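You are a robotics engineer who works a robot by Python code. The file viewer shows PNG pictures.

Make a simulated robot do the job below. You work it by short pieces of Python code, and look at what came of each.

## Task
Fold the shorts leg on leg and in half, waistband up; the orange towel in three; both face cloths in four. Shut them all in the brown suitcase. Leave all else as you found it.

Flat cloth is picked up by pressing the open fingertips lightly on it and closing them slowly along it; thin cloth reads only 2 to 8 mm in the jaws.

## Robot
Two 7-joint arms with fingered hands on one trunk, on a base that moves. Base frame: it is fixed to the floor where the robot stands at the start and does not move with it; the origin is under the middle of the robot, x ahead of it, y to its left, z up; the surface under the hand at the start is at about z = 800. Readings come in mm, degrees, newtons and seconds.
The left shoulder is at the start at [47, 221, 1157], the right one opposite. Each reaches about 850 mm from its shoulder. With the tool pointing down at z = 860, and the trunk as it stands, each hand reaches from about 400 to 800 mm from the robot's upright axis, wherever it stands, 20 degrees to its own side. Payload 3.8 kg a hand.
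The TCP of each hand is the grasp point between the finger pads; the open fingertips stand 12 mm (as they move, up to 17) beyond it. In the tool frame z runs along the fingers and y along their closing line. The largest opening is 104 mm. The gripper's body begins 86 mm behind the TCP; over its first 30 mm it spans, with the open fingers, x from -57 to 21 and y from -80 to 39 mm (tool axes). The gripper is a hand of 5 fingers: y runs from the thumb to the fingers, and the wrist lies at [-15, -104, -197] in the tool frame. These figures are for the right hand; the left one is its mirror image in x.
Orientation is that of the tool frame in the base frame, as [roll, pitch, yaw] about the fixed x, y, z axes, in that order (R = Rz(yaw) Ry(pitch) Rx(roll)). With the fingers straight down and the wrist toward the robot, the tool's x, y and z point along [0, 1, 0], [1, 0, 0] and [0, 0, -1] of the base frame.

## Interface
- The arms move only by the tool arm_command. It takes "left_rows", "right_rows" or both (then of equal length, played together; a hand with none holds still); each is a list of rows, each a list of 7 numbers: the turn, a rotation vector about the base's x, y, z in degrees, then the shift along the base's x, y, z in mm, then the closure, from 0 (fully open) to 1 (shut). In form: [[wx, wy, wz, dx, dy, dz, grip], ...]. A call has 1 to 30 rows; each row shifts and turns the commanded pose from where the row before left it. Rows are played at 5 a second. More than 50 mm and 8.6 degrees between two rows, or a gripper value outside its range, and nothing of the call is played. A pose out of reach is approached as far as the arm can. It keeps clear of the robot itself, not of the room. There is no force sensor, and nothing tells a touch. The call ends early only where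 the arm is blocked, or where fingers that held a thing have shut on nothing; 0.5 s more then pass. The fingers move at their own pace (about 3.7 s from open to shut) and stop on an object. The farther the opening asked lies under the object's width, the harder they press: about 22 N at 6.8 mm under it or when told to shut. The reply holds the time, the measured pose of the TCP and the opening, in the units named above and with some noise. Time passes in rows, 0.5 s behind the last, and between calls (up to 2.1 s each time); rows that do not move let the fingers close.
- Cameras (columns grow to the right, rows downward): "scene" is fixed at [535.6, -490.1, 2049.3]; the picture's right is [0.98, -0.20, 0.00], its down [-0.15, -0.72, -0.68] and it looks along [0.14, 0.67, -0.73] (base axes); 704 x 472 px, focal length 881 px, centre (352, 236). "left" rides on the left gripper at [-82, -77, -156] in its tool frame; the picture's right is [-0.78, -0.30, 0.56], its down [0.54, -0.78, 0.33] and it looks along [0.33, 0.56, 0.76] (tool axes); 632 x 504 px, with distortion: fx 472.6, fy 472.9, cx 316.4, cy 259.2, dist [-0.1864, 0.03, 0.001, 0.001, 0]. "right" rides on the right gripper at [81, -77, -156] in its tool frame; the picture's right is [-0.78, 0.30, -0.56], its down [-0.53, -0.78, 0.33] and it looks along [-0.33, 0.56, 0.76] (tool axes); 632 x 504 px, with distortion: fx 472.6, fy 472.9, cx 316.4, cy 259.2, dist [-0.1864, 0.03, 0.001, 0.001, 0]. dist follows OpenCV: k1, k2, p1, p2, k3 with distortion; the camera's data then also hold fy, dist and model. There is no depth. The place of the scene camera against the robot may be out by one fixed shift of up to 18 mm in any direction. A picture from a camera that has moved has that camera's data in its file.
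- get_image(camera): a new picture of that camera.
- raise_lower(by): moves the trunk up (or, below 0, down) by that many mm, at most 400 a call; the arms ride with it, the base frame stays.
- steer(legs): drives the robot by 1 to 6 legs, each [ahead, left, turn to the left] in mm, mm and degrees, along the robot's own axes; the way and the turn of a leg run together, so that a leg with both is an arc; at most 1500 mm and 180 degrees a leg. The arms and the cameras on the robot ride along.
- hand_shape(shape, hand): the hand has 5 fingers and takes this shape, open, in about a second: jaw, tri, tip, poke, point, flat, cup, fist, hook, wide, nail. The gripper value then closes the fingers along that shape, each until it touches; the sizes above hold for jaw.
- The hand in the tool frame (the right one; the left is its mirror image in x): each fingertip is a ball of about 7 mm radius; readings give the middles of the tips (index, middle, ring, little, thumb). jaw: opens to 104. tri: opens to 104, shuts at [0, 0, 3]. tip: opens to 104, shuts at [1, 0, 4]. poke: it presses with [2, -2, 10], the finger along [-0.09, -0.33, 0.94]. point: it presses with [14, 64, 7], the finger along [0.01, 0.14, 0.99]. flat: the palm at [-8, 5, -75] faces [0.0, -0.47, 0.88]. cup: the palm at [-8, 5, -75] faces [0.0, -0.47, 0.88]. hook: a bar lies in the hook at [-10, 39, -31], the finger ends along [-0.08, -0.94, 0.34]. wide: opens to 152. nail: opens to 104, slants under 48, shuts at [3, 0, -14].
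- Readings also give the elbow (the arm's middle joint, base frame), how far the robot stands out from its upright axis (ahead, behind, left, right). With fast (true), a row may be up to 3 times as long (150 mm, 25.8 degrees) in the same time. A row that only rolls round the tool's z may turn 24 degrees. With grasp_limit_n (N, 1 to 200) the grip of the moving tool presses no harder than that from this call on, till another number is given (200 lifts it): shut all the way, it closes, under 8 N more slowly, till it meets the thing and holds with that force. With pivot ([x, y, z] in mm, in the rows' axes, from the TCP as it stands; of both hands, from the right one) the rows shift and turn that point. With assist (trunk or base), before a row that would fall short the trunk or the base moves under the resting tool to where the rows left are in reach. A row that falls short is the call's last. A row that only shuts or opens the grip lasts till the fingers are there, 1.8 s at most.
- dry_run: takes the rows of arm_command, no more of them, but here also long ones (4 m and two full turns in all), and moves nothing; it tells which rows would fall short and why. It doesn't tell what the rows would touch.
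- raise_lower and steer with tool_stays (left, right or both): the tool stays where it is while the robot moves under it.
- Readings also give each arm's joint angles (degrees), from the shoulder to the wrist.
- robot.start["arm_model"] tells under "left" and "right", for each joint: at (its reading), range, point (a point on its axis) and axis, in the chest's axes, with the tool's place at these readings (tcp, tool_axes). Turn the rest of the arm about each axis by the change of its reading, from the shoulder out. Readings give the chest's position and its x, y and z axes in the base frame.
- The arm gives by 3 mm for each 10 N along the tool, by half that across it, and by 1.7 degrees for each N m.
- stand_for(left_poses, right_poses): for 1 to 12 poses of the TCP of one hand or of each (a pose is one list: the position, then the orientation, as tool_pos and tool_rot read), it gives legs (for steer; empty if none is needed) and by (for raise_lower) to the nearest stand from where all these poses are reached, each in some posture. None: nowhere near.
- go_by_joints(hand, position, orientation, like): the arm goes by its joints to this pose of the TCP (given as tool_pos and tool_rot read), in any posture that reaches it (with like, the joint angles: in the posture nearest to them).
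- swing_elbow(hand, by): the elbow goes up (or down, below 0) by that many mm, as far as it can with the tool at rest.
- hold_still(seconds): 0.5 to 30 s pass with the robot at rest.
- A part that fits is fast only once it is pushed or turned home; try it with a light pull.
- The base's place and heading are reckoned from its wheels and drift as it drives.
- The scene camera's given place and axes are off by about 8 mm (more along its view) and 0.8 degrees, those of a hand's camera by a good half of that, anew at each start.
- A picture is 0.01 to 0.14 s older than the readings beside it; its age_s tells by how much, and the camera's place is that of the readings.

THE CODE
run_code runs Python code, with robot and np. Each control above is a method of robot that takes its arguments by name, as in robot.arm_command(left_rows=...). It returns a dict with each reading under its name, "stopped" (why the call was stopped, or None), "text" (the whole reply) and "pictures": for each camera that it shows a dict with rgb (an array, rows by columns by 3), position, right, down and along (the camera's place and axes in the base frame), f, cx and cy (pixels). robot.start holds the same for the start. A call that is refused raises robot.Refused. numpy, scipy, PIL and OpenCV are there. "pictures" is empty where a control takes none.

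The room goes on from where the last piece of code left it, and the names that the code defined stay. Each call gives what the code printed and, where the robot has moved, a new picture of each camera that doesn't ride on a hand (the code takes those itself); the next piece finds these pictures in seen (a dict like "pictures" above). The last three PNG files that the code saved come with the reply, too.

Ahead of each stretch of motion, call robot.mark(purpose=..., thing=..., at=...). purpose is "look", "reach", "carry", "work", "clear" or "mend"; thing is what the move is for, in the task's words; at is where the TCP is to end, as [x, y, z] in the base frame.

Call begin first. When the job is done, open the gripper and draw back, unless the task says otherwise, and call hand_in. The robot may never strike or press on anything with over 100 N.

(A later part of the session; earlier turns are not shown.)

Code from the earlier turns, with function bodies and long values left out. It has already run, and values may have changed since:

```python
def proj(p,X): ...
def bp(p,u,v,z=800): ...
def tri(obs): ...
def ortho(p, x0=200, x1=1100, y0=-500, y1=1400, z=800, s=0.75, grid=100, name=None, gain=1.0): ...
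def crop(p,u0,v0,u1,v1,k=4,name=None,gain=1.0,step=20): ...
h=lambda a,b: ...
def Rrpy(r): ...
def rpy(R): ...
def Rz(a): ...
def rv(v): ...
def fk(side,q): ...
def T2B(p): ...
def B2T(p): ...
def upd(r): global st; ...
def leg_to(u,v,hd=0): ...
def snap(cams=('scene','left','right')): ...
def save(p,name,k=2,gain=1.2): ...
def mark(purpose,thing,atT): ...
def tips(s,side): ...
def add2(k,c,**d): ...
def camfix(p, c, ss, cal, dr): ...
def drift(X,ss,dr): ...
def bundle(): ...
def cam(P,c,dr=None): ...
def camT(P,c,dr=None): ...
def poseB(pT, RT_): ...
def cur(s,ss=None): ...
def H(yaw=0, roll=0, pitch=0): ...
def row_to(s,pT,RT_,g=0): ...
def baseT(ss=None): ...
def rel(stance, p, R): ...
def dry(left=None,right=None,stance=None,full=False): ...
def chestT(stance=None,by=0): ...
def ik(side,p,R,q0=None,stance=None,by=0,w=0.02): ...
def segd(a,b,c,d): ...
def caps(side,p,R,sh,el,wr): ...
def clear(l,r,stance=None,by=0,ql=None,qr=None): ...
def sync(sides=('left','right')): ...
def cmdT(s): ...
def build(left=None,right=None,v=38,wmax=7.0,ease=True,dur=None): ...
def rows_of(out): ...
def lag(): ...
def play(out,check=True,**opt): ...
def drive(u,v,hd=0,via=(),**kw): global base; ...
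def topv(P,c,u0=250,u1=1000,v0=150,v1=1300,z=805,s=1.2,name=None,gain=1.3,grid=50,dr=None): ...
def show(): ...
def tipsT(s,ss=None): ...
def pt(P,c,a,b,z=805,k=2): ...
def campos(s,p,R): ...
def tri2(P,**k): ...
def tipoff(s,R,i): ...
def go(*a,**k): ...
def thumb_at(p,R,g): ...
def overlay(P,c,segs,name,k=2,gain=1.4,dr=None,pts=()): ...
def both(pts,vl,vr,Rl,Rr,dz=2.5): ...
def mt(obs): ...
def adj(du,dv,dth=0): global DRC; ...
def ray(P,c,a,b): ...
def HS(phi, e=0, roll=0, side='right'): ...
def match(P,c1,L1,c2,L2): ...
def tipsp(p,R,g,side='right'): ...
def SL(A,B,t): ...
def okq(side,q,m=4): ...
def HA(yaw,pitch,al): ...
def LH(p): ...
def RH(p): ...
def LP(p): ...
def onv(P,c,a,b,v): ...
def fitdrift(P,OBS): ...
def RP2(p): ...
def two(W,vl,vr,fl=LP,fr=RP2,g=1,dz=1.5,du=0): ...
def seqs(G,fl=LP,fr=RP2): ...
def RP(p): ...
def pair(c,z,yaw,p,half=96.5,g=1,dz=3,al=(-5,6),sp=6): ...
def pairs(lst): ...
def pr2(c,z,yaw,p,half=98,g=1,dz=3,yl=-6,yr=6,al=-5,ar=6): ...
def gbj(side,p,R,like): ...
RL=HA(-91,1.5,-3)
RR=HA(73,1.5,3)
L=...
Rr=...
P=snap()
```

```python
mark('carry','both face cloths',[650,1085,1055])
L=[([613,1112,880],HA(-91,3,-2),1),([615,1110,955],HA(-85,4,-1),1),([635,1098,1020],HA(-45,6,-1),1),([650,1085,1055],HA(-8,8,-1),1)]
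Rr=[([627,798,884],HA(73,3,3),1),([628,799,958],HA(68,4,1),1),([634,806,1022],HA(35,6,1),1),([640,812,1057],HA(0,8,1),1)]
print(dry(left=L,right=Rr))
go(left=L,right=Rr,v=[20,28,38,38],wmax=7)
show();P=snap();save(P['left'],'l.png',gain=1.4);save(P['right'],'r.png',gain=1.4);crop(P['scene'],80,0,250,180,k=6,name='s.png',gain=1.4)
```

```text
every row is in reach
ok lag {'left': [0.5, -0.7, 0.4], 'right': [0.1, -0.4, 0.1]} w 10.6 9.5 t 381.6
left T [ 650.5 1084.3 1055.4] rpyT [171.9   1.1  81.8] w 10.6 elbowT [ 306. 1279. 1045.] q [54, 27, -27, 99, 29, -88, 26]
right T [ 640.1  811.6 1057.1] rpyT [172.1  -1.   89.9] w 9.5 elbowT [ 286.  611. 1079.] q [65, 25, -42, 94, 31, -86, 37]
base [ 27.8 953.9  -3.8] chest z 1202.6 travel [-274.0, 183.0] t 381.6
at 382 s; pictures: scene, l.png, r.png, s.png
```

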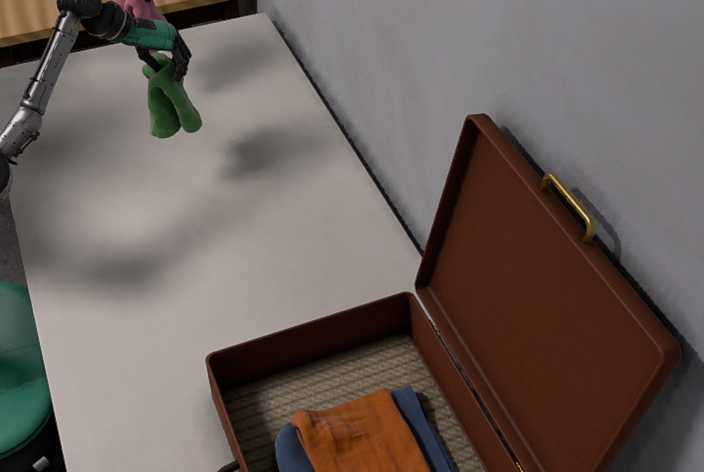

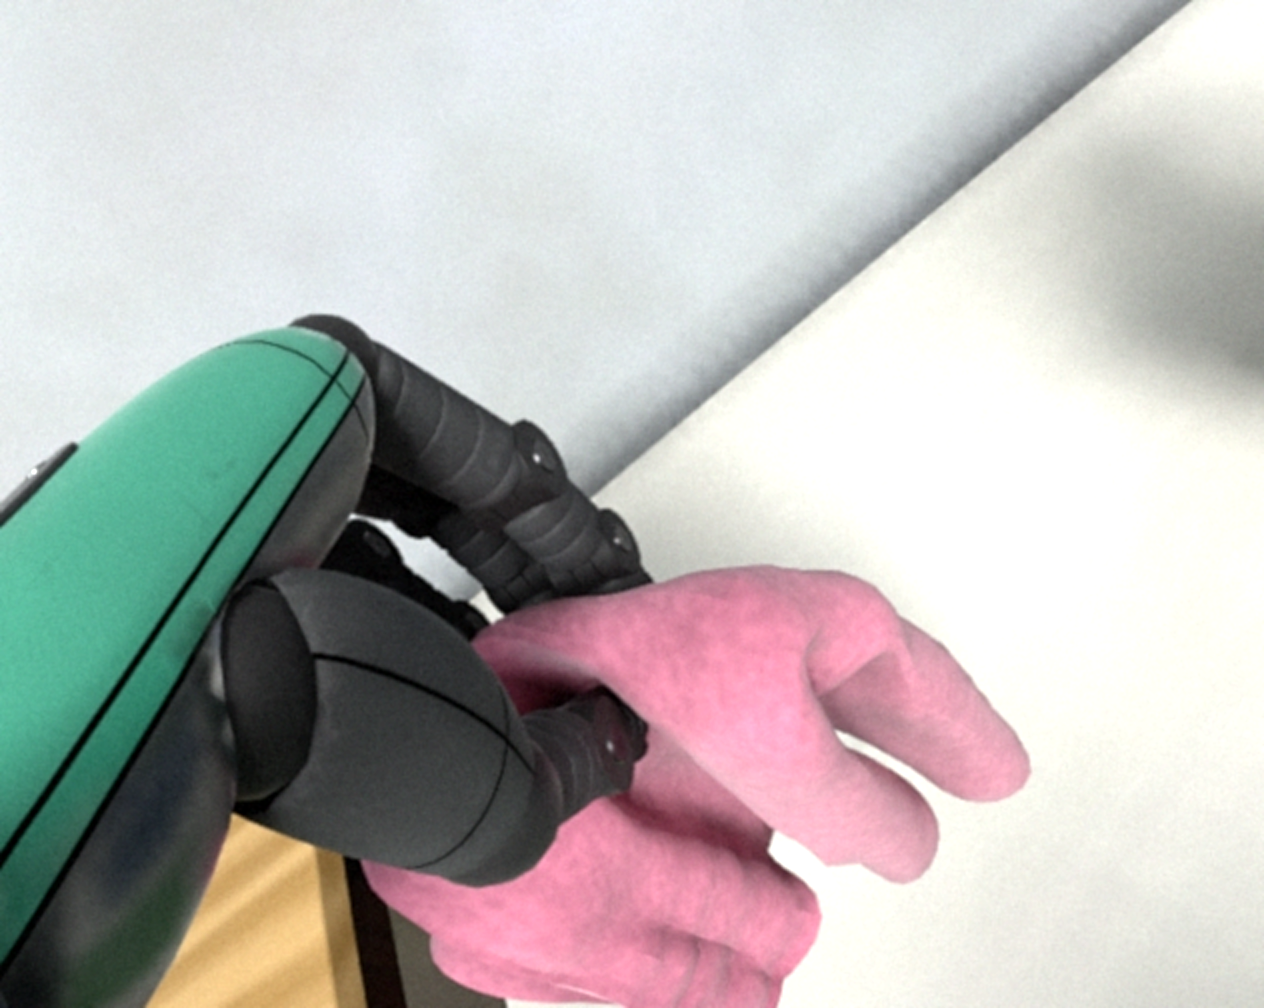

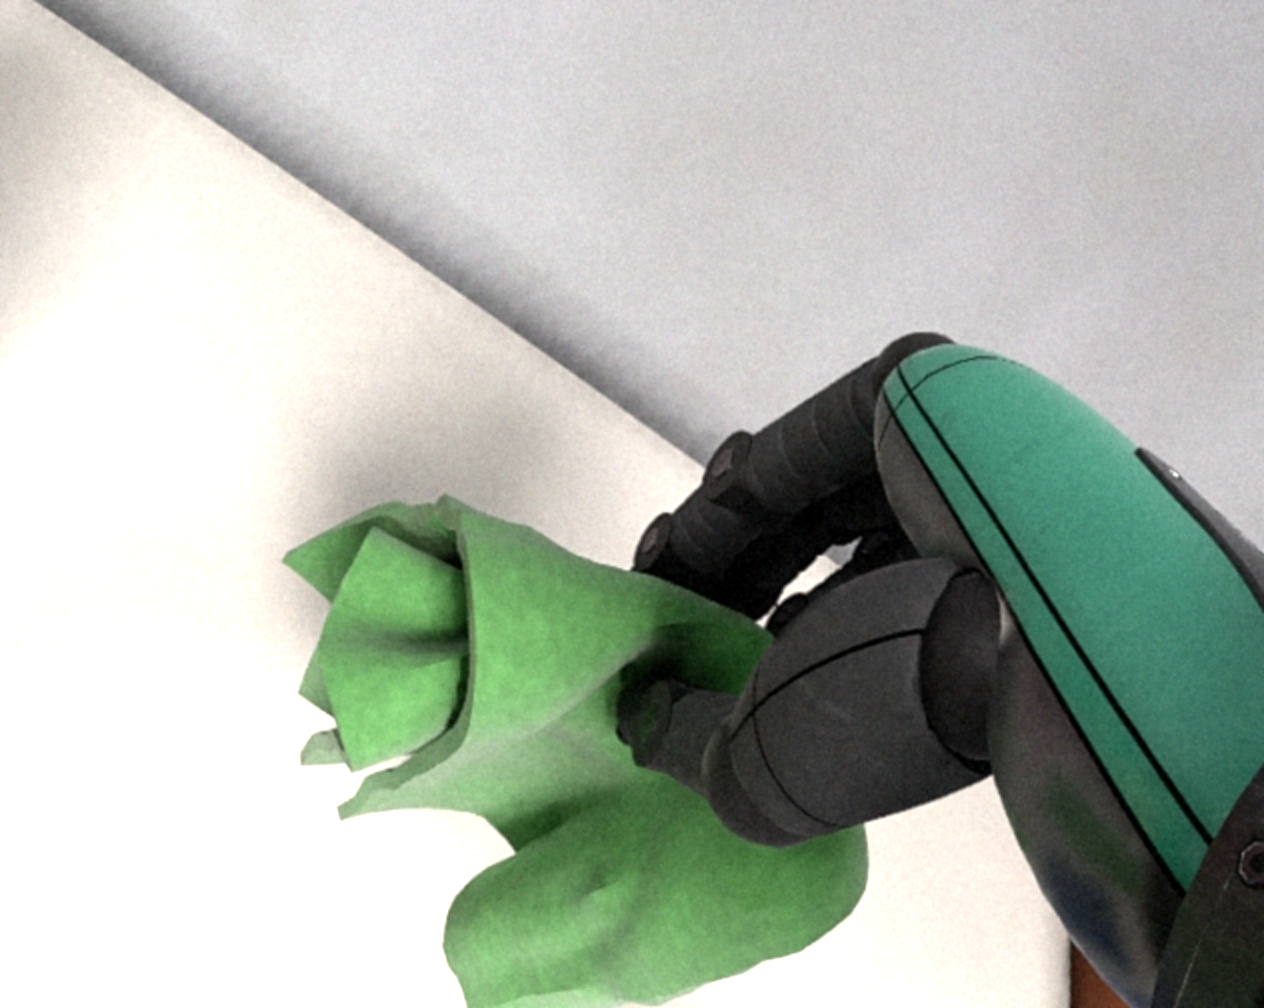

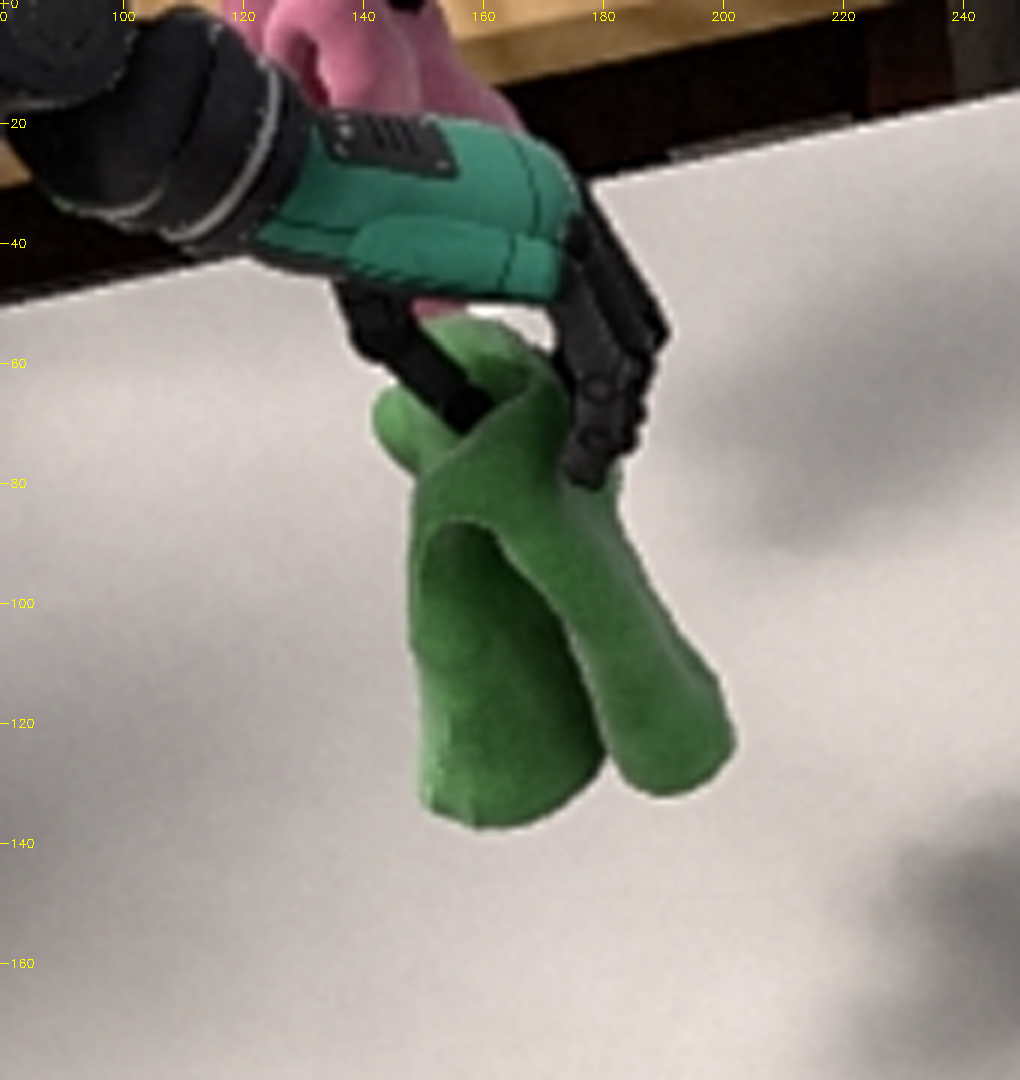

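```python
for by in [0,-60,-100,-155,-220,-270,100,180]:
    c,C=chestT((24,20,0),by);print(by,c.round(),C[:,0].round(2),ik('right',[640,-76,1000],HA(0,8,0),stance=(24,20,0),by=by)[2].round())
for S,by in [((24,20,0),-60),((24,20,0),-100),((24,50,0),-100),((24,50,0),-60)]:
    print(S,by)
    for p,R in [([510,-76,1010],HA(0,14,0)),([640,-76,915],HA(0,5,0)),([765,-76,872],HA(0,1,0)),([795,-76,876],HA(0,1,0))]:
        o=ik('right',p,R,stance=S,by=by);print(' R',p,round(o[1],1),o[0].round(),o[3].round())
    for p,R in [([510,60,1010],HA(0,14,0)),([640,60,915],HA(0,5,0)),([765,60,872],HA(0,1,0)),([795,60,876],HA(0,1,0))]:
        o=ik('left',p,R,stance=S,by=by);print(' L',p,round(o[1],1),o[0].round(),o[3].round())
```

```text
0 [  20.   22. 1203.] [ 1.   -0.01 -0.09] [  58. -200. 1199.]
-60 [  44.   22. 1137.] [ 0.98 -0.01 -0.17] [  82. -200. 1130.]
-100 [  60.   22. 1093.] [ 0.97 -0.01 -0.23] [  98. -200. 1084.]
-155 [  82.   22. 1033.] [ 0.95 -0.01 -0.31] [ 119. -200. 1021.]
-220 [109.  22. 962.] [ 0.92 -0.01 -0.39] [ 144. -200.  947.]
-270 [129.  22. 907.] [ 0.89 -0.01 -0.46] [ 163. -200.  890.]
100 [ -21.   22. 1312.] [ 1.   -0.01  0.05] [  18. -200. 1314.]
180 [ -53.   22. 1400.] [ 0.99 -0.01  0.17] [ -15. -200. 1406.]
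(24, 20, 0) -60
 R [510, -76, 1010] 0.0 [  58.   33.  -40.  133.   23. -107.   53.] [ 287. -342.  976.]
 R [640, -76, 915] 0.0 [ 61.  25. -45.  98.  24. -86.  44.] [ 306. -307.  975.]
 R [765, -76, 872] 0.0 [ 76.   8. -46.  49.  28. -66.  29.] [ 357. -220. 1029.]
 R [795, -76, 876] 0.1 [ 85.  -1. -45.  26.  29. -58.  22.] [ 369. -176. 1074.]
 L [510, 60, 1010] 0.0 [  56.   16.  -42.  128.    9. -113.   48.] [305. 304. 946.]
 L [640, 60, 915] 0.0 [ 57.  12. -40.  94.  12. -91.  40.] [313. 283. 951.]
 L [765, 60, 872] 0.0 [ 76.  -2. -38.  42.  16. -67.  29.] [ 359.  211. 1032.]
 L [795, 60, 876] 3.8 [ 89. -12. -36.  11.  19. -52.  23.] [ 366.  165. 1101.]
(24, 20, 0) -100
 R [510, -76, 1010] 0.0 [  71.   32.  -40.  134.   32. -113.   56.] [ 325. -341.  965.]
 R [640, -76, 915] 0.0 [ 67.  25. -42. 102.  27. -94.  43.] [ 330. -307.  941.]
 R [765, -76, 872] 0.0 [ 80.  11. -45.  58.  28. -75.  30.] [ 372. -235.  987.]
 R [795, -76, 876] 0.0 [ 86.   5. -44.  42.  29. -68.  26.] [ 383. -206. 1017.]
 L [510, 60, 1010] 0.0 [  83.   28.  -54.  129.   34. -113.   68.] [ 359.  357. 1006.]
 L [640, 60, 915] 0.0 [ 64.  11. -39.  98.  14. -98.  40.] [339. 281. 918.]
 L [765, 60, 872] 0.0 [ 79.   0. -38.  53.  17. -76.  30.] [376. 224. 984.]
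 L [795, 60, 876] 0.1 [ 87.  -5. -37.  34.  18. -68.  26.] [ 384.  197. 1027.]
(24, 50, 0) -100
 R [510, -76, 1010] 0.0 [  65.   34.  -32.  136.   31. -113.   50.] [ 308. -321.  947.]
 R [640, -76, 915] 0.0 [ 65.  29. -40. 104.  29. -92.  41.] [ 319. -297.  940.]
 R [765, -76, 872] 0.0 [ 79.  14. -43.  61.  30. -75.  28.] [ 368. -224.  983.]
 R [795, -76, 876] 0.0 [ 85.   9. -43.  45.  30. -69.  23.] [ 381. -196. 1011.]
 L [510, 60, 1010] 0.0 [  87.   24.  -59.  125.   34. -113.   72.] [ 371.  365. 1021.]
 L [640, 60, 915] 0.0 [ 66.   7. -41.  95.  12. -98.  42.] [345. 290. 923.]
 L [765, 60, 872] 0.0 [ 81.  -4. -39.  48.  16. -74.  32.] [377. 232. 995.]
 L [795, 60, 876] 0.1 [ 92. -11. -37.  23.  18. -63.  28.] [ 382.  197. 1051.]
(24, 50, 0) -60
 R [510, -76, 1010] 0.0 [  55.   38.  -36.  135.   27. -104.   51.] [ 269. -336.  977.]
 R [640, -76, 915] 0.0 [ 59.  29. -43. 100.  27. -85.  42.] [ 296. -297.  975.]
 R [765, -76, 872] 0.0 [ 75.  12. -45.  52.  29. -67.  27.] [ 353. -209. 1025.]
 R [795, -76, 876] 0.1 [ 83.   4. -44.  31.  31. -59.  20.] [ 368. -170. 1063.]
 L [510, 60, 1010] 0.0 [  62.   15.  -49.  124.   12. -113.   55.] [323. 327. 968.]
 L [640, 60, 915] 0.0 [ 59.   8. -42.  91.  10. -91.  42.] [320. 292. 955.]
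 L [765, 60, 872] 0.0 [ 79.  -7. -39.  35.  15. -65.  31.] [ 360.  216. 1047.]
 L [795, 60, 876] 9.7 [ 89. -14. -36.  11.  17. -51.  27.] [ 362.  182. 1100.]
at 382 s; pictures: none, as the robot has not moved
```

```python
S=(24,10,0);b=baseT()
mark('carry','both face cloths',[505,-76,1015])
pl,Rl=rel(S,[505,175,1085],HA(-3,20,-1));pr_,Rr_=rel(S,[505,-76,1085],HA(0,20,1))
print(pl.round(),pr_.round(),dry(left=[(pl,Rl,1)],right=[(pr_,Rr_,1)]))
clear(([505,175,1015],HA(-3,20,-1)),([505,-76,1015],HA(0,20,1)),stance=S,by=-70)
clear(([505,175,1015],HA(-3,20,-1)),([640,-76,915],HA(0,5,1)),stance=S,by=-70)
clear(([505,175,1015],HA(-3,20,-1)),([765,-76,872],HA(0,1,1)),stance=S,by=-70)
```

```text
[ 519. 1087. 1085.] [ 502.  837. 1085.] every row is in reach
(24, 10, 0) gap 43 (6, 6) L err 1.3 [  41.   36.  -17.  142.   25. -100.   38.] el [234. 395. 922.] | R err 0.0 [  58.   32.  -42.  137.   18. -106.   54.] el [ 290. -349.  961.]
(24, 10, 0) gap 116 (5, 6) L err 1.3 [  41.   36.  -17.  142.   25. -100.   38.] el [234. 395. 922.] | R err 0.0 [ 62.  24. -44.  99.  25. -88.  44.] el [ 314. -312.  965.]
(24, 10, 0) gap 181 (5, 6) L err 1.3 [  41.   36.  -17.  142.   25. -100.   38.] el [234. 395. 922.] | R err 0.0 [ 77.   8. -46.  51.  28. -68.  30.] el [ 361. -230. 1019.]
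at 382 s; pictures: scene
```

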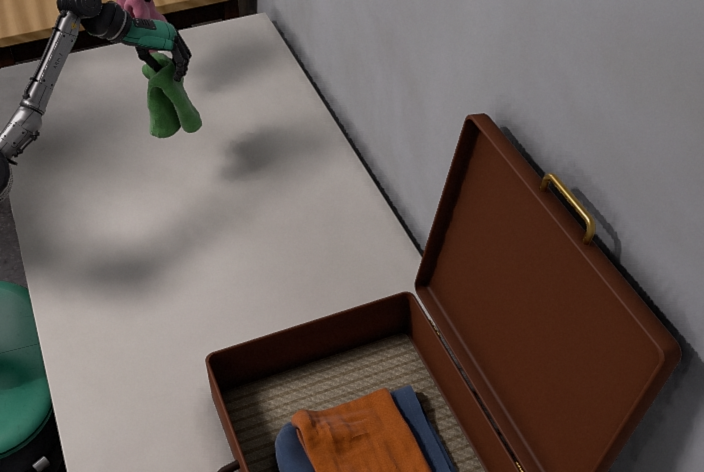

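```python
P=snap()
for a,b in [(202,124),(191,132),(182,127),(180,126),(162,137),(150,133)]: print((a,b),onv(P,'scene',a,b,755))
for S,by in [((24,10,0),-60),((20,10,0),-70)]:
  for u_,p_ in [(505,12),(515,14),(525,14)]:
    clear(([u_,190,1010],HA(-3,p_,-1)),([u_,-76,1010],HA(0,p_,1)),stance=S,by=by)
    o=ik('left',[u_,60,1010],HA(0,p_,0),stance=S,by=by);print('   L60',round(o[1],1),o[0].round())
```

```text
(202, 124) [683.6 755.  957.1]
(191, 132) [660.1 755.  944.4]
(182, 127) [644.5 755.  961.6]
(180, 126) [641.  755.  965.1]
(162, 137) [603.6 755.  949.5]
(150, 133) [582.8 755.  965.8]
(24, 10, 0) gap 57 (6, 6) L err 0.0 [  41.   35.  -15.  137.   30. -104.   35.] el [234. 395. 937.] | R err 0.0 [  59.   31.  -41.  132.   25. -109.   54.] el [ 293. -343.  976.]
   L60 0.0 [  61.   22.  -45.  129.   18. -113.   54.]
(24, 10, 0) gap 58 (6, 6) L err 0.0 [  40.   36.  -15.  136.   29. -101.   35.] el [232. 395. 935.] | R err 0.0 [  59.   31.  -41.  132.   23. -106.   54.] el [ 291. -344.  975.]
   L60 0.0 [  55.   18.  -41.  128.   10. -112.   47.]
(24, 10, 0) gap 58 (6, 6) L err 0.0 [  41.   35.  -16.  134.   29. -100.   35.] el [236. 394. 938.] | R err 0.0 [  59.   31.  -41.  130.   23. -105.   53.] el [ 293. -343.  976.]
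   L60 0.0 [  56.   17.  -40.  126.   10. -111.   46.]
(20, 10, 0) gap 57 (6, 6) L err 0.0 [  44.   35.  -15.  137.   31. -106.   35.] el [243. 392. 930.] | R err 0.0 [  61.   30.  -40.  132.   26. -110.   54.] el [ 299. -339.  969.]
   L60 0.0 [  66.   24.  -47.  128.   23. -113.   57.]
(20, 10, 0) gap 58 (6, 6) L err 0.0 [  43.   35.  -15.  136.   30. -103.   35.] el [241. 393. 929.] | R err 0.0 [  61.   30.  -40.  131.   24. -108.   53.] el [ 297. -340.  968.]
   L60 0.0 [  59.   19.  -41.  128.   13. -113.   49.]
(20, 10, 0) gap 58 (6, 6) L err 0.0 [  45.   35.  -16.  134.   30. -102.   34.] el [244. 392. 931.] | R err 0.0 [  62.   30.  -40.  129.   24. -106.   52.] el [ 299. -339.  970.]
   L60 0.0 [  58.   17.  -40.  126.   11. -112.   46.]
at 383 s; pictures: none, as the robot has not moved
```

```python
S=(22,10,0)
pl,Rl=rel(S,[520,185,1078],HA(-2,15,-1));pr_,Rr_=rel(S,[497,-76,1078],HA(0,15,1))
print(dry(left=[(pl,Rl,1)],right=[(pr_,Rr_,1)]))
go(left=[(pl,Rl,1)],right=[(pr_,Rr_,1)],v=30)
drive(22-11,11,0);adj(11,-1);sync();show()
P=snap();overlay(P,'scene',[],'s.png',pts=tipsT('left').tolist()+tipsT('right').tolist());save(P['left'],'l.png',gain=1.4);save(P['right'],'r.png',gain=1.4)
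```

```text
every row is in reach
ok lag {'left': [-0.8, -0.4, -0.1], 'right': [0.3, -0.9, -0.1]} w 10.6 9.1 t 384.8
legs [[14.1, -943.1, 3.8]] base [ 4.   6.  -0.6] t 390.2
left T [ 511.2  174.5 1078.4] rpyT [165.1   0.9  87.7] w 10.6 elbowT [ 212.  387. 1015.] q [40, 36, -20, 131, 27, -97, 37]
right T [ 488.   -86.7 1077.8] rpyT [165.   -1.3  90.1] w 9.1 elbowT [ 257. -361. 1050.] q [55, 33, -43, 131, 24, -104, 55]
base [15.   5.  -0.6] chest z 1201.7 travel [-273.0, 183.0] t 390.2
at 390 s; pictures: scene, s.png, l.png, r.png
```

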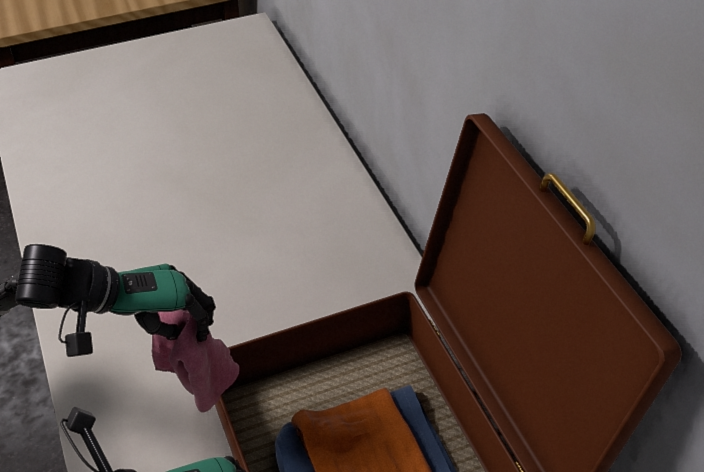

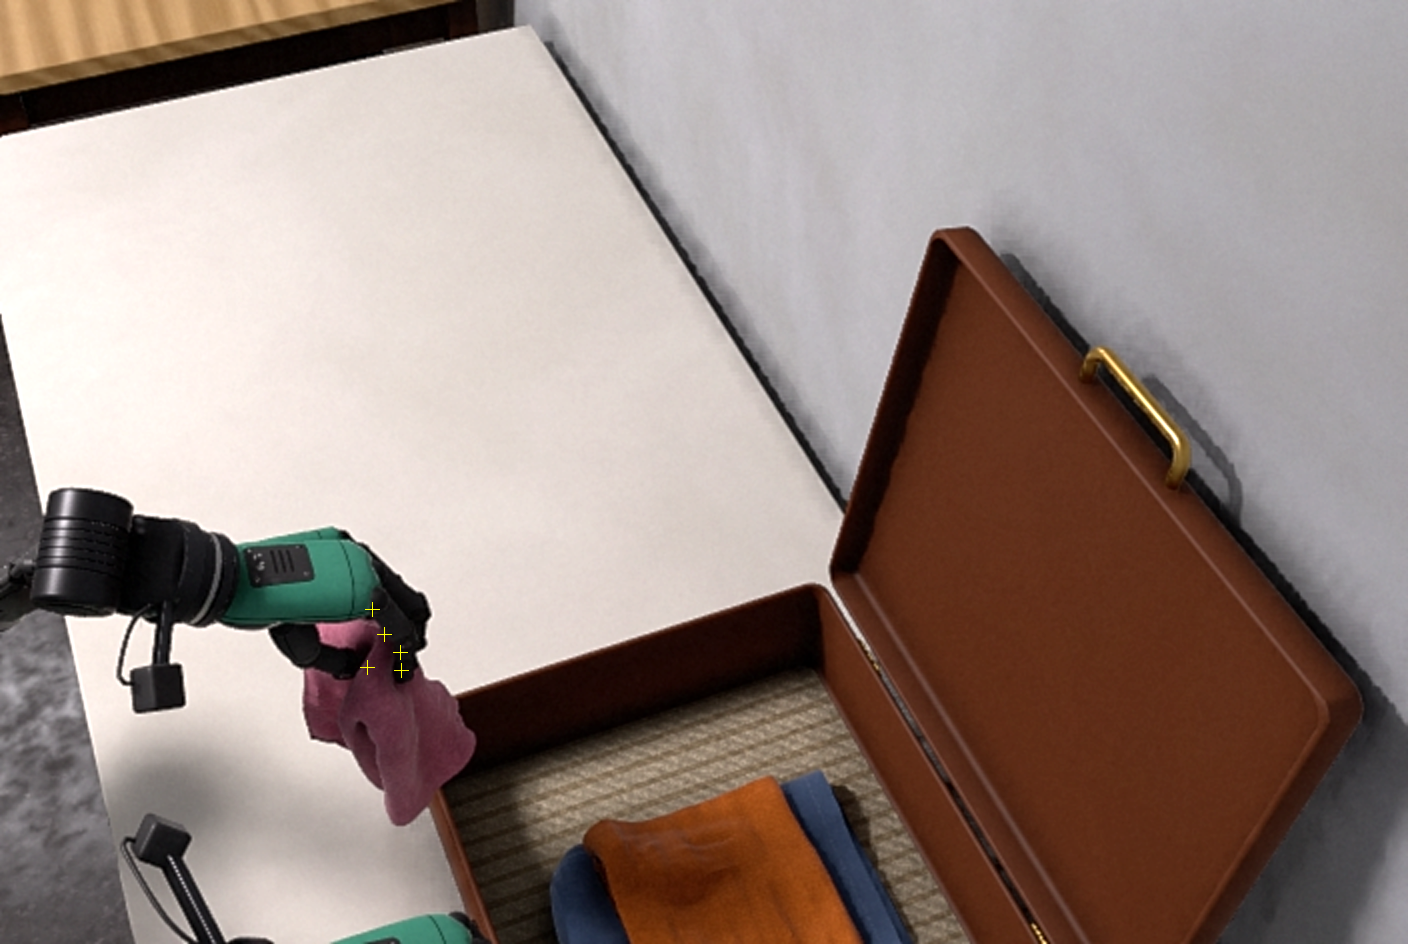

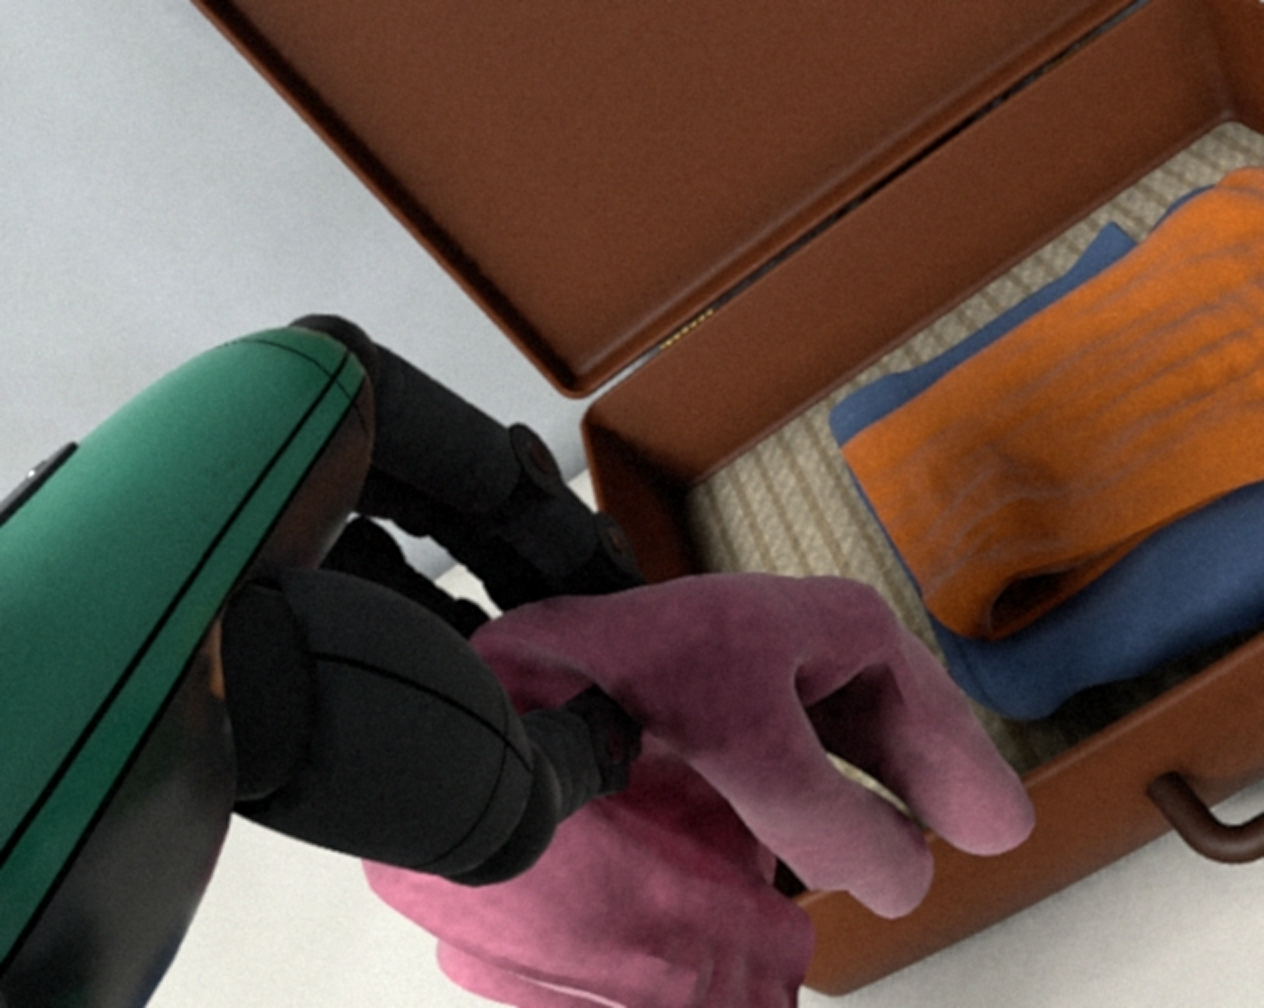

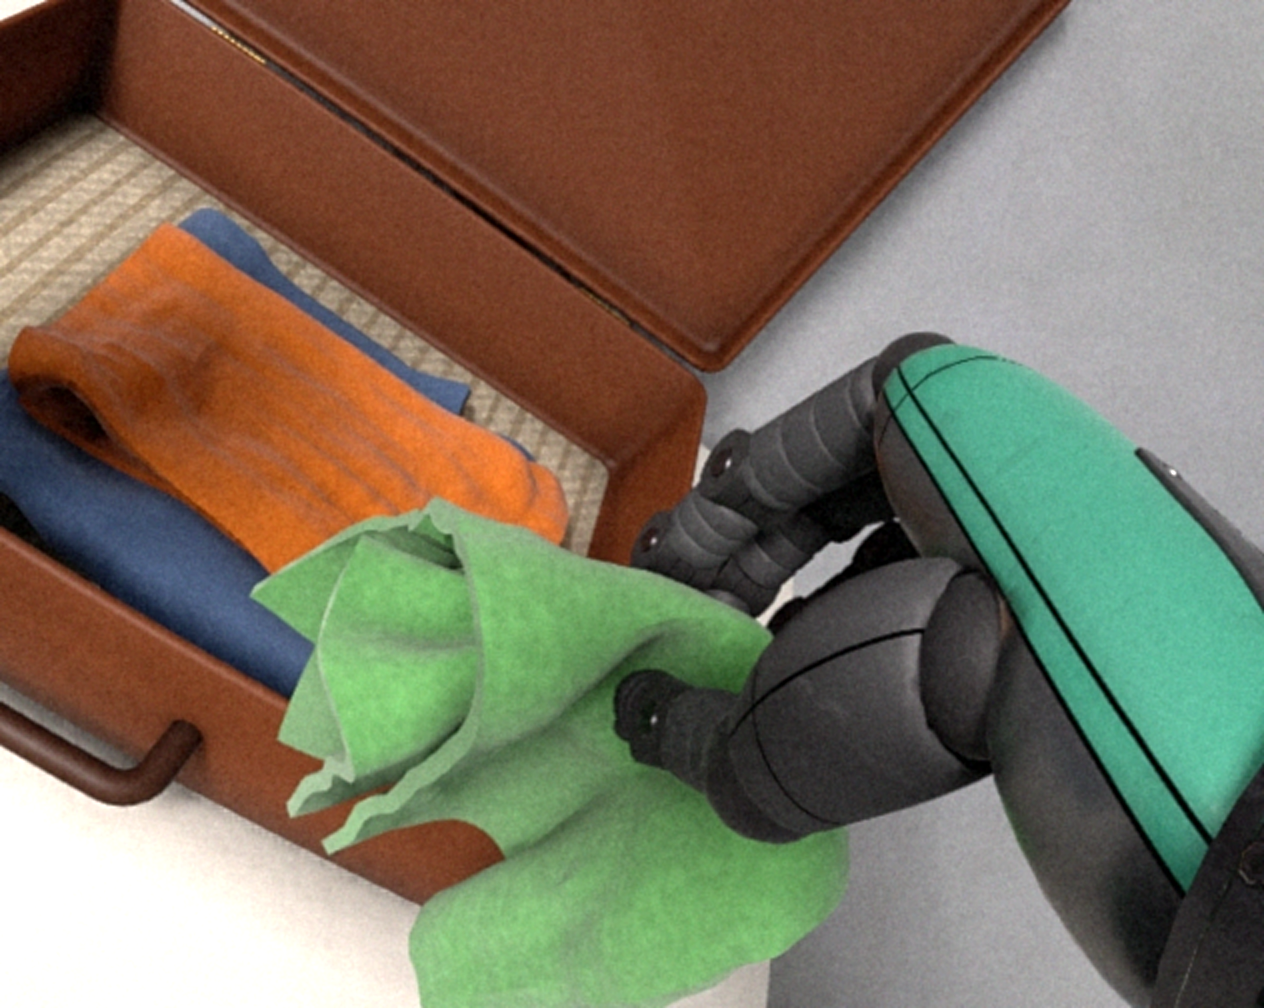

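```python
print('floor BL',tri2(P,left=(692,488),right=(95,110)))
print('floor BR',tri2(P,left=(1230,120),right=(610,467)))
print('hingeL',tri2(P,left=(688,328),right=(238,45),scene=(868,654)))
print('hingeL LR',tri2(P,left=(688,328),right=(238,45)))
print('towel far-left',tri2(P,left=(841,449),right=(166,224),scene=(776,777)))
print('towel far-left LR',tri2(P,left=(841,449),right=(166,224)))
print('arch top',tri2(P,left=(1025,577),right=(55,380)))
print('shorts corner',tri2(P,left=(1113,222),right=(468,383)))
topv(P,'left',520,920,-220,290,z=850,s=2.2,name='l.png',gain=1.6);topv(P,'right',520,920,-220,290,z=850,s=2.2,name='r.png',gain=1.4)
```

```text
floor BL (array([927.4, 258.7, 781. ]), [array([-1. , -3.1]), array([-2.7,  2.2])])
floor BR (array([ 924.2, -200.3,  775.3]), [array([-1.1, -3. ]), array([-2.1,  1.9])])
hingeL (array([900.5, 175.3, 905.7]), [array([ 2.1, -3.1]), array([-4.3, -0.9]), array([ 0.6, -0. ])])
hingeL LR (array([949.6, 187. , 877.2]), [array([-0.8, -1.8]), array([-1.4,  1.4])])
towel far-left (array([805.2, 139.5, 835.8]), [array([ 2.5, -2.5]), array([-3.3,  0.5]), array([ 0.5, -1.3])])
towel far-left LR (array([832. , 145.8, 813.5]), [array([-0.7, -1.9]), array([-1.5,  1.4])])
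arch top (array([620.9,  97.6, 894. ]), [array([-0.3, -1. ]), array([-0.8,  0.7])])
shorts corner (array([844.5, -64.1, 829.2]), [array([-1.2, -3.2]), array([-2.3,  2.1])])
at 390 s; pictures: l.png, r.png
```

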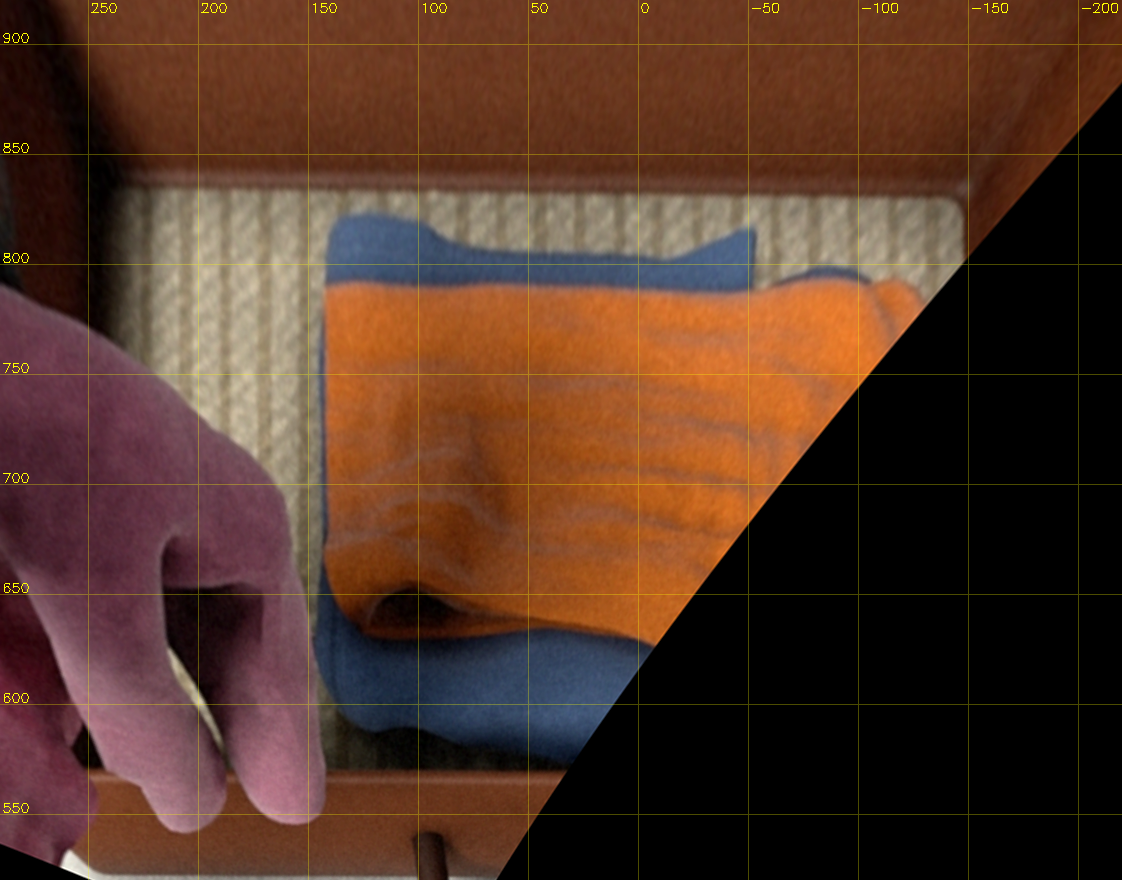

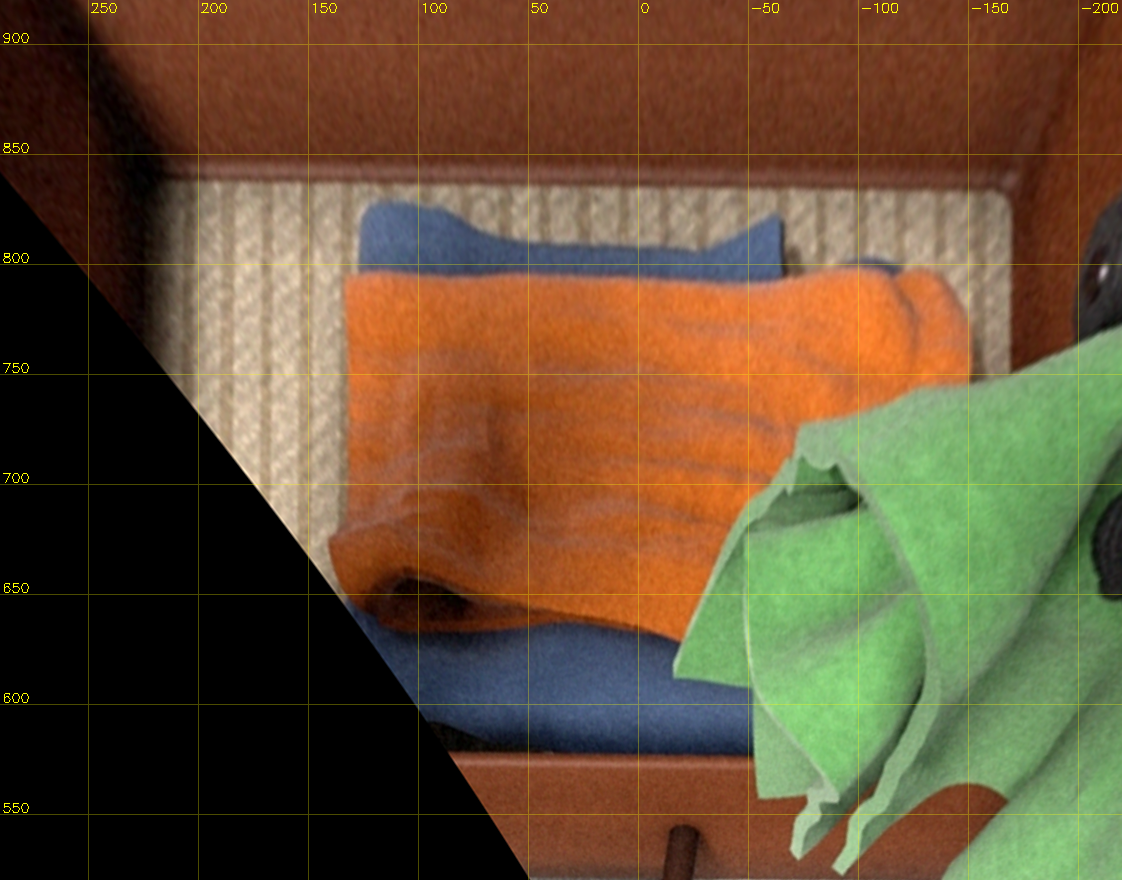

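```python
mark('carry','green face cloth',[765,-76,874])
upd(robot.raise_lower(by=-70,tool_stays='left'));sync();show()
WG=[(494,985,15),(520,962,14),(560,942,11),(612,926,7)]
Rr=[([u_,-78,z_],HA(0,p_,1),1) for u_,z_,p_ in WG]
print(dry(right=Rr+[([680,-76,900],HA(0,4,1),1),([765,-76,874],HA(0,1,1),1),([795,-76,878],HA(0,1,1),1)]))
go(right=Rr,v=20)
show();P=snap();save(P['left'],'l.png',gain=1.6);save(P['right'],'r.png',gain=1.4);crop(P['scene'],150,330,450,472,k=4,name='s.png',gain=1.5)
```

```text
left T [ 511.3  175.6 1078.9] rpyT [165.1   1.1  87.6] w 10.6 elbowT [278. 371. 974.] q [57, 32, -18, 131, 33, -111, 36]
right T [ 487.8  -86.  1008.4] rpyT [165.1  -1.3  90.1] w 9.1 elbowT [ 264. -307.  922.] q [49, 20, -33, 135, 11, -112, 42]
base [14.9  5.2 -0.6] chest z 1129.8 travel [-203.0, 253.0] t 392.2
right hand would fall short: row 7 (row 7: the arm is stretched; short by 10.0 mm and 0.0 degrees; the last pose is in reach with the trunk moved by -50.0 mm; with assist the robot looks for a place from which the rows are in reach)
ok lag {'left': [0.4, -0.2, -0.9], 'right': [-0.1, 0.2, -0.8]} w 10.6 8.7 t 394.5
left T [ 511.7  175.4 1078. ] rpyT [165.1   1.1  87.6] w 10.6 elbowT [278. 372. 974.] q [57, 32, -18, 131, 33, -111, 36]
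right T [611.9 -77.8 925.2] rpyT [172.8  -1.   90.3] w 8.7 elbowT [ 280. -284.  930.] q [52, 16, -34, 103, 13, -92, 36]
base [15.   5.2 -0.6] chest z 1129.8 travel [-203.0, 253.0] t 394.5
at 395 s; pictures: scene, l.png, r.png, s.png
```

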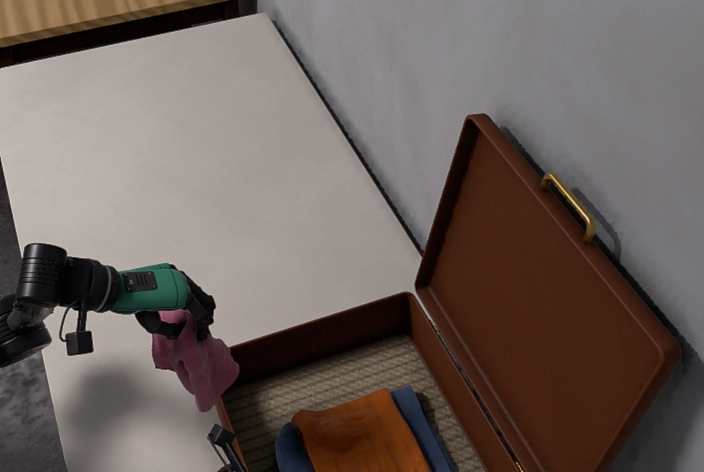

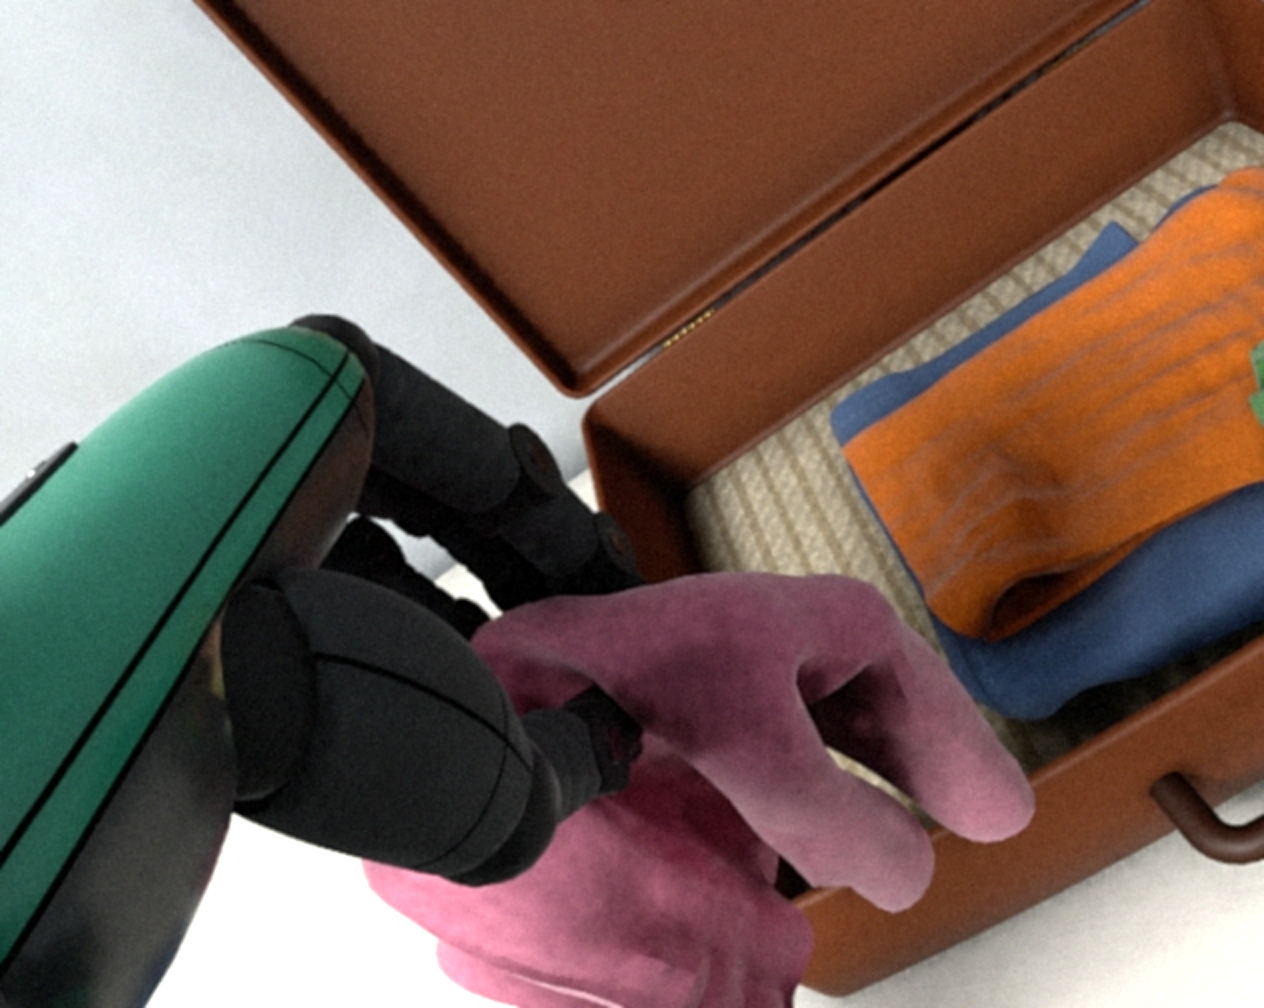

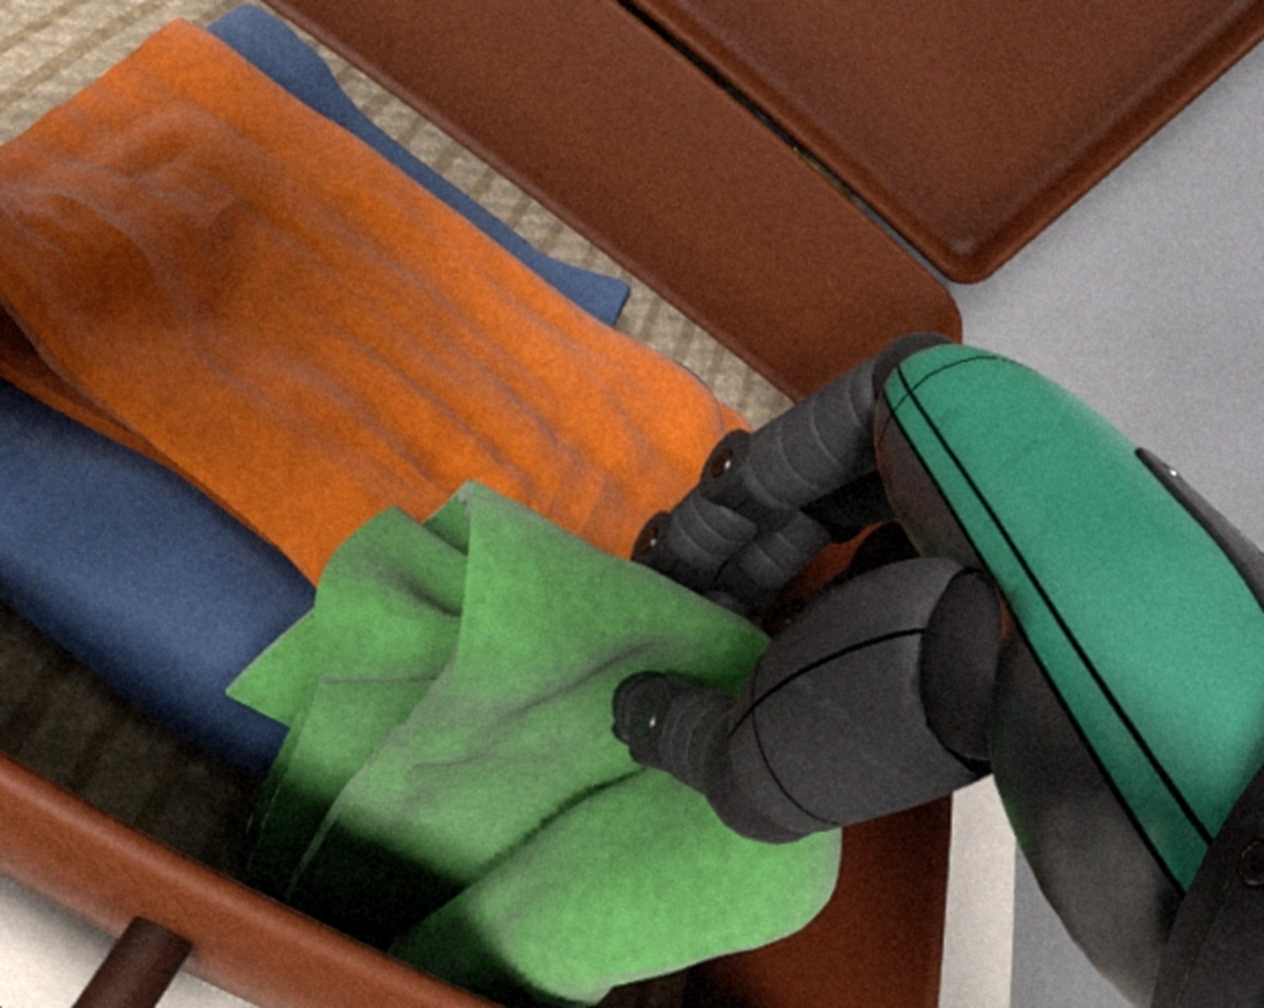

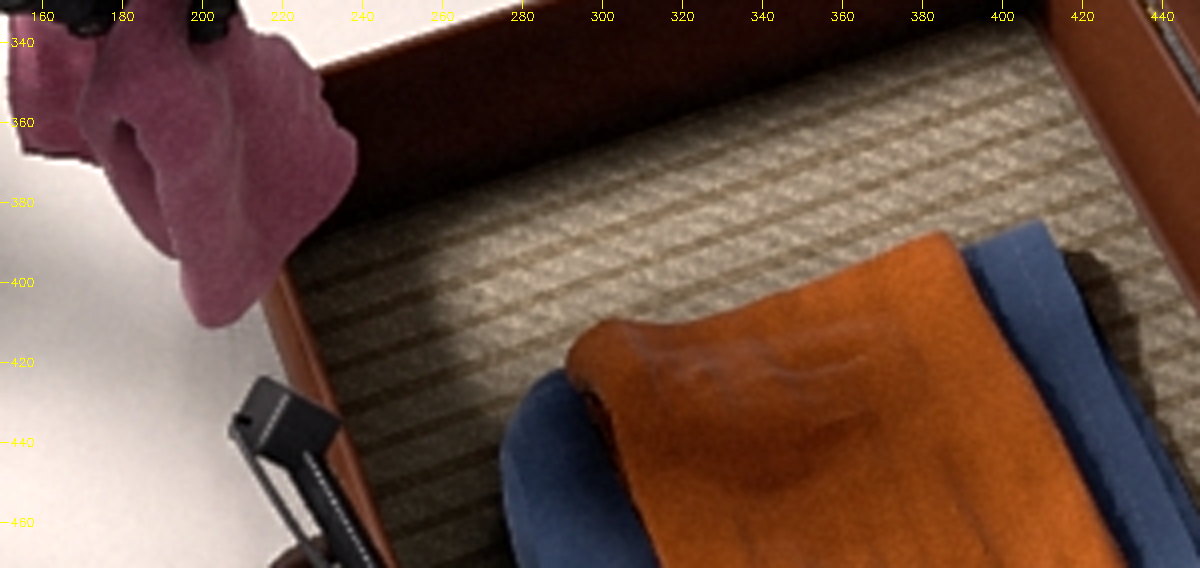

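```python
WG=[(660,908,5),(710,892,3),(752,880,2)]
Rr=[([u_,-76,z_],HA(0,p_,1),1) for u_,z_,p_ in WG]
go(right=Rr,v=20)
show();P=snap();save(P['left'],'l.png',gain=1.6);save(P['right'],'r.png',gain=1.4);topv(P,'right',580,840,-200,80,z=862,s=3.6,name='s.png',gain=1.4)
```

```text
ok lag {'left': [0.1, 0.2, -1.0], 'right': [0.1, 0.5, -0.4]} w 10.6 8.4 t 397.1
left T [ 511.5  175.8 1077.9] rpyT [165.1   1.1  87.6] w 10.6 elbowT [279. 372. 973.] q [57, 32, -18, 131, 34, -111, 36]
right T [752.1 -75.5 879.6] rpyT [177.8  -0.9  90.1] w 8.4 elbowT [ 342. -221. 1014.] q [73, 4, -38, 51, 20, -69, 28]
base [15.   5.2 -0.6] chest z 1129.3 travel [-203.0, 253.0] t 397.1
at 397 s; pictures: scene, l.png, r.png, s.png
```

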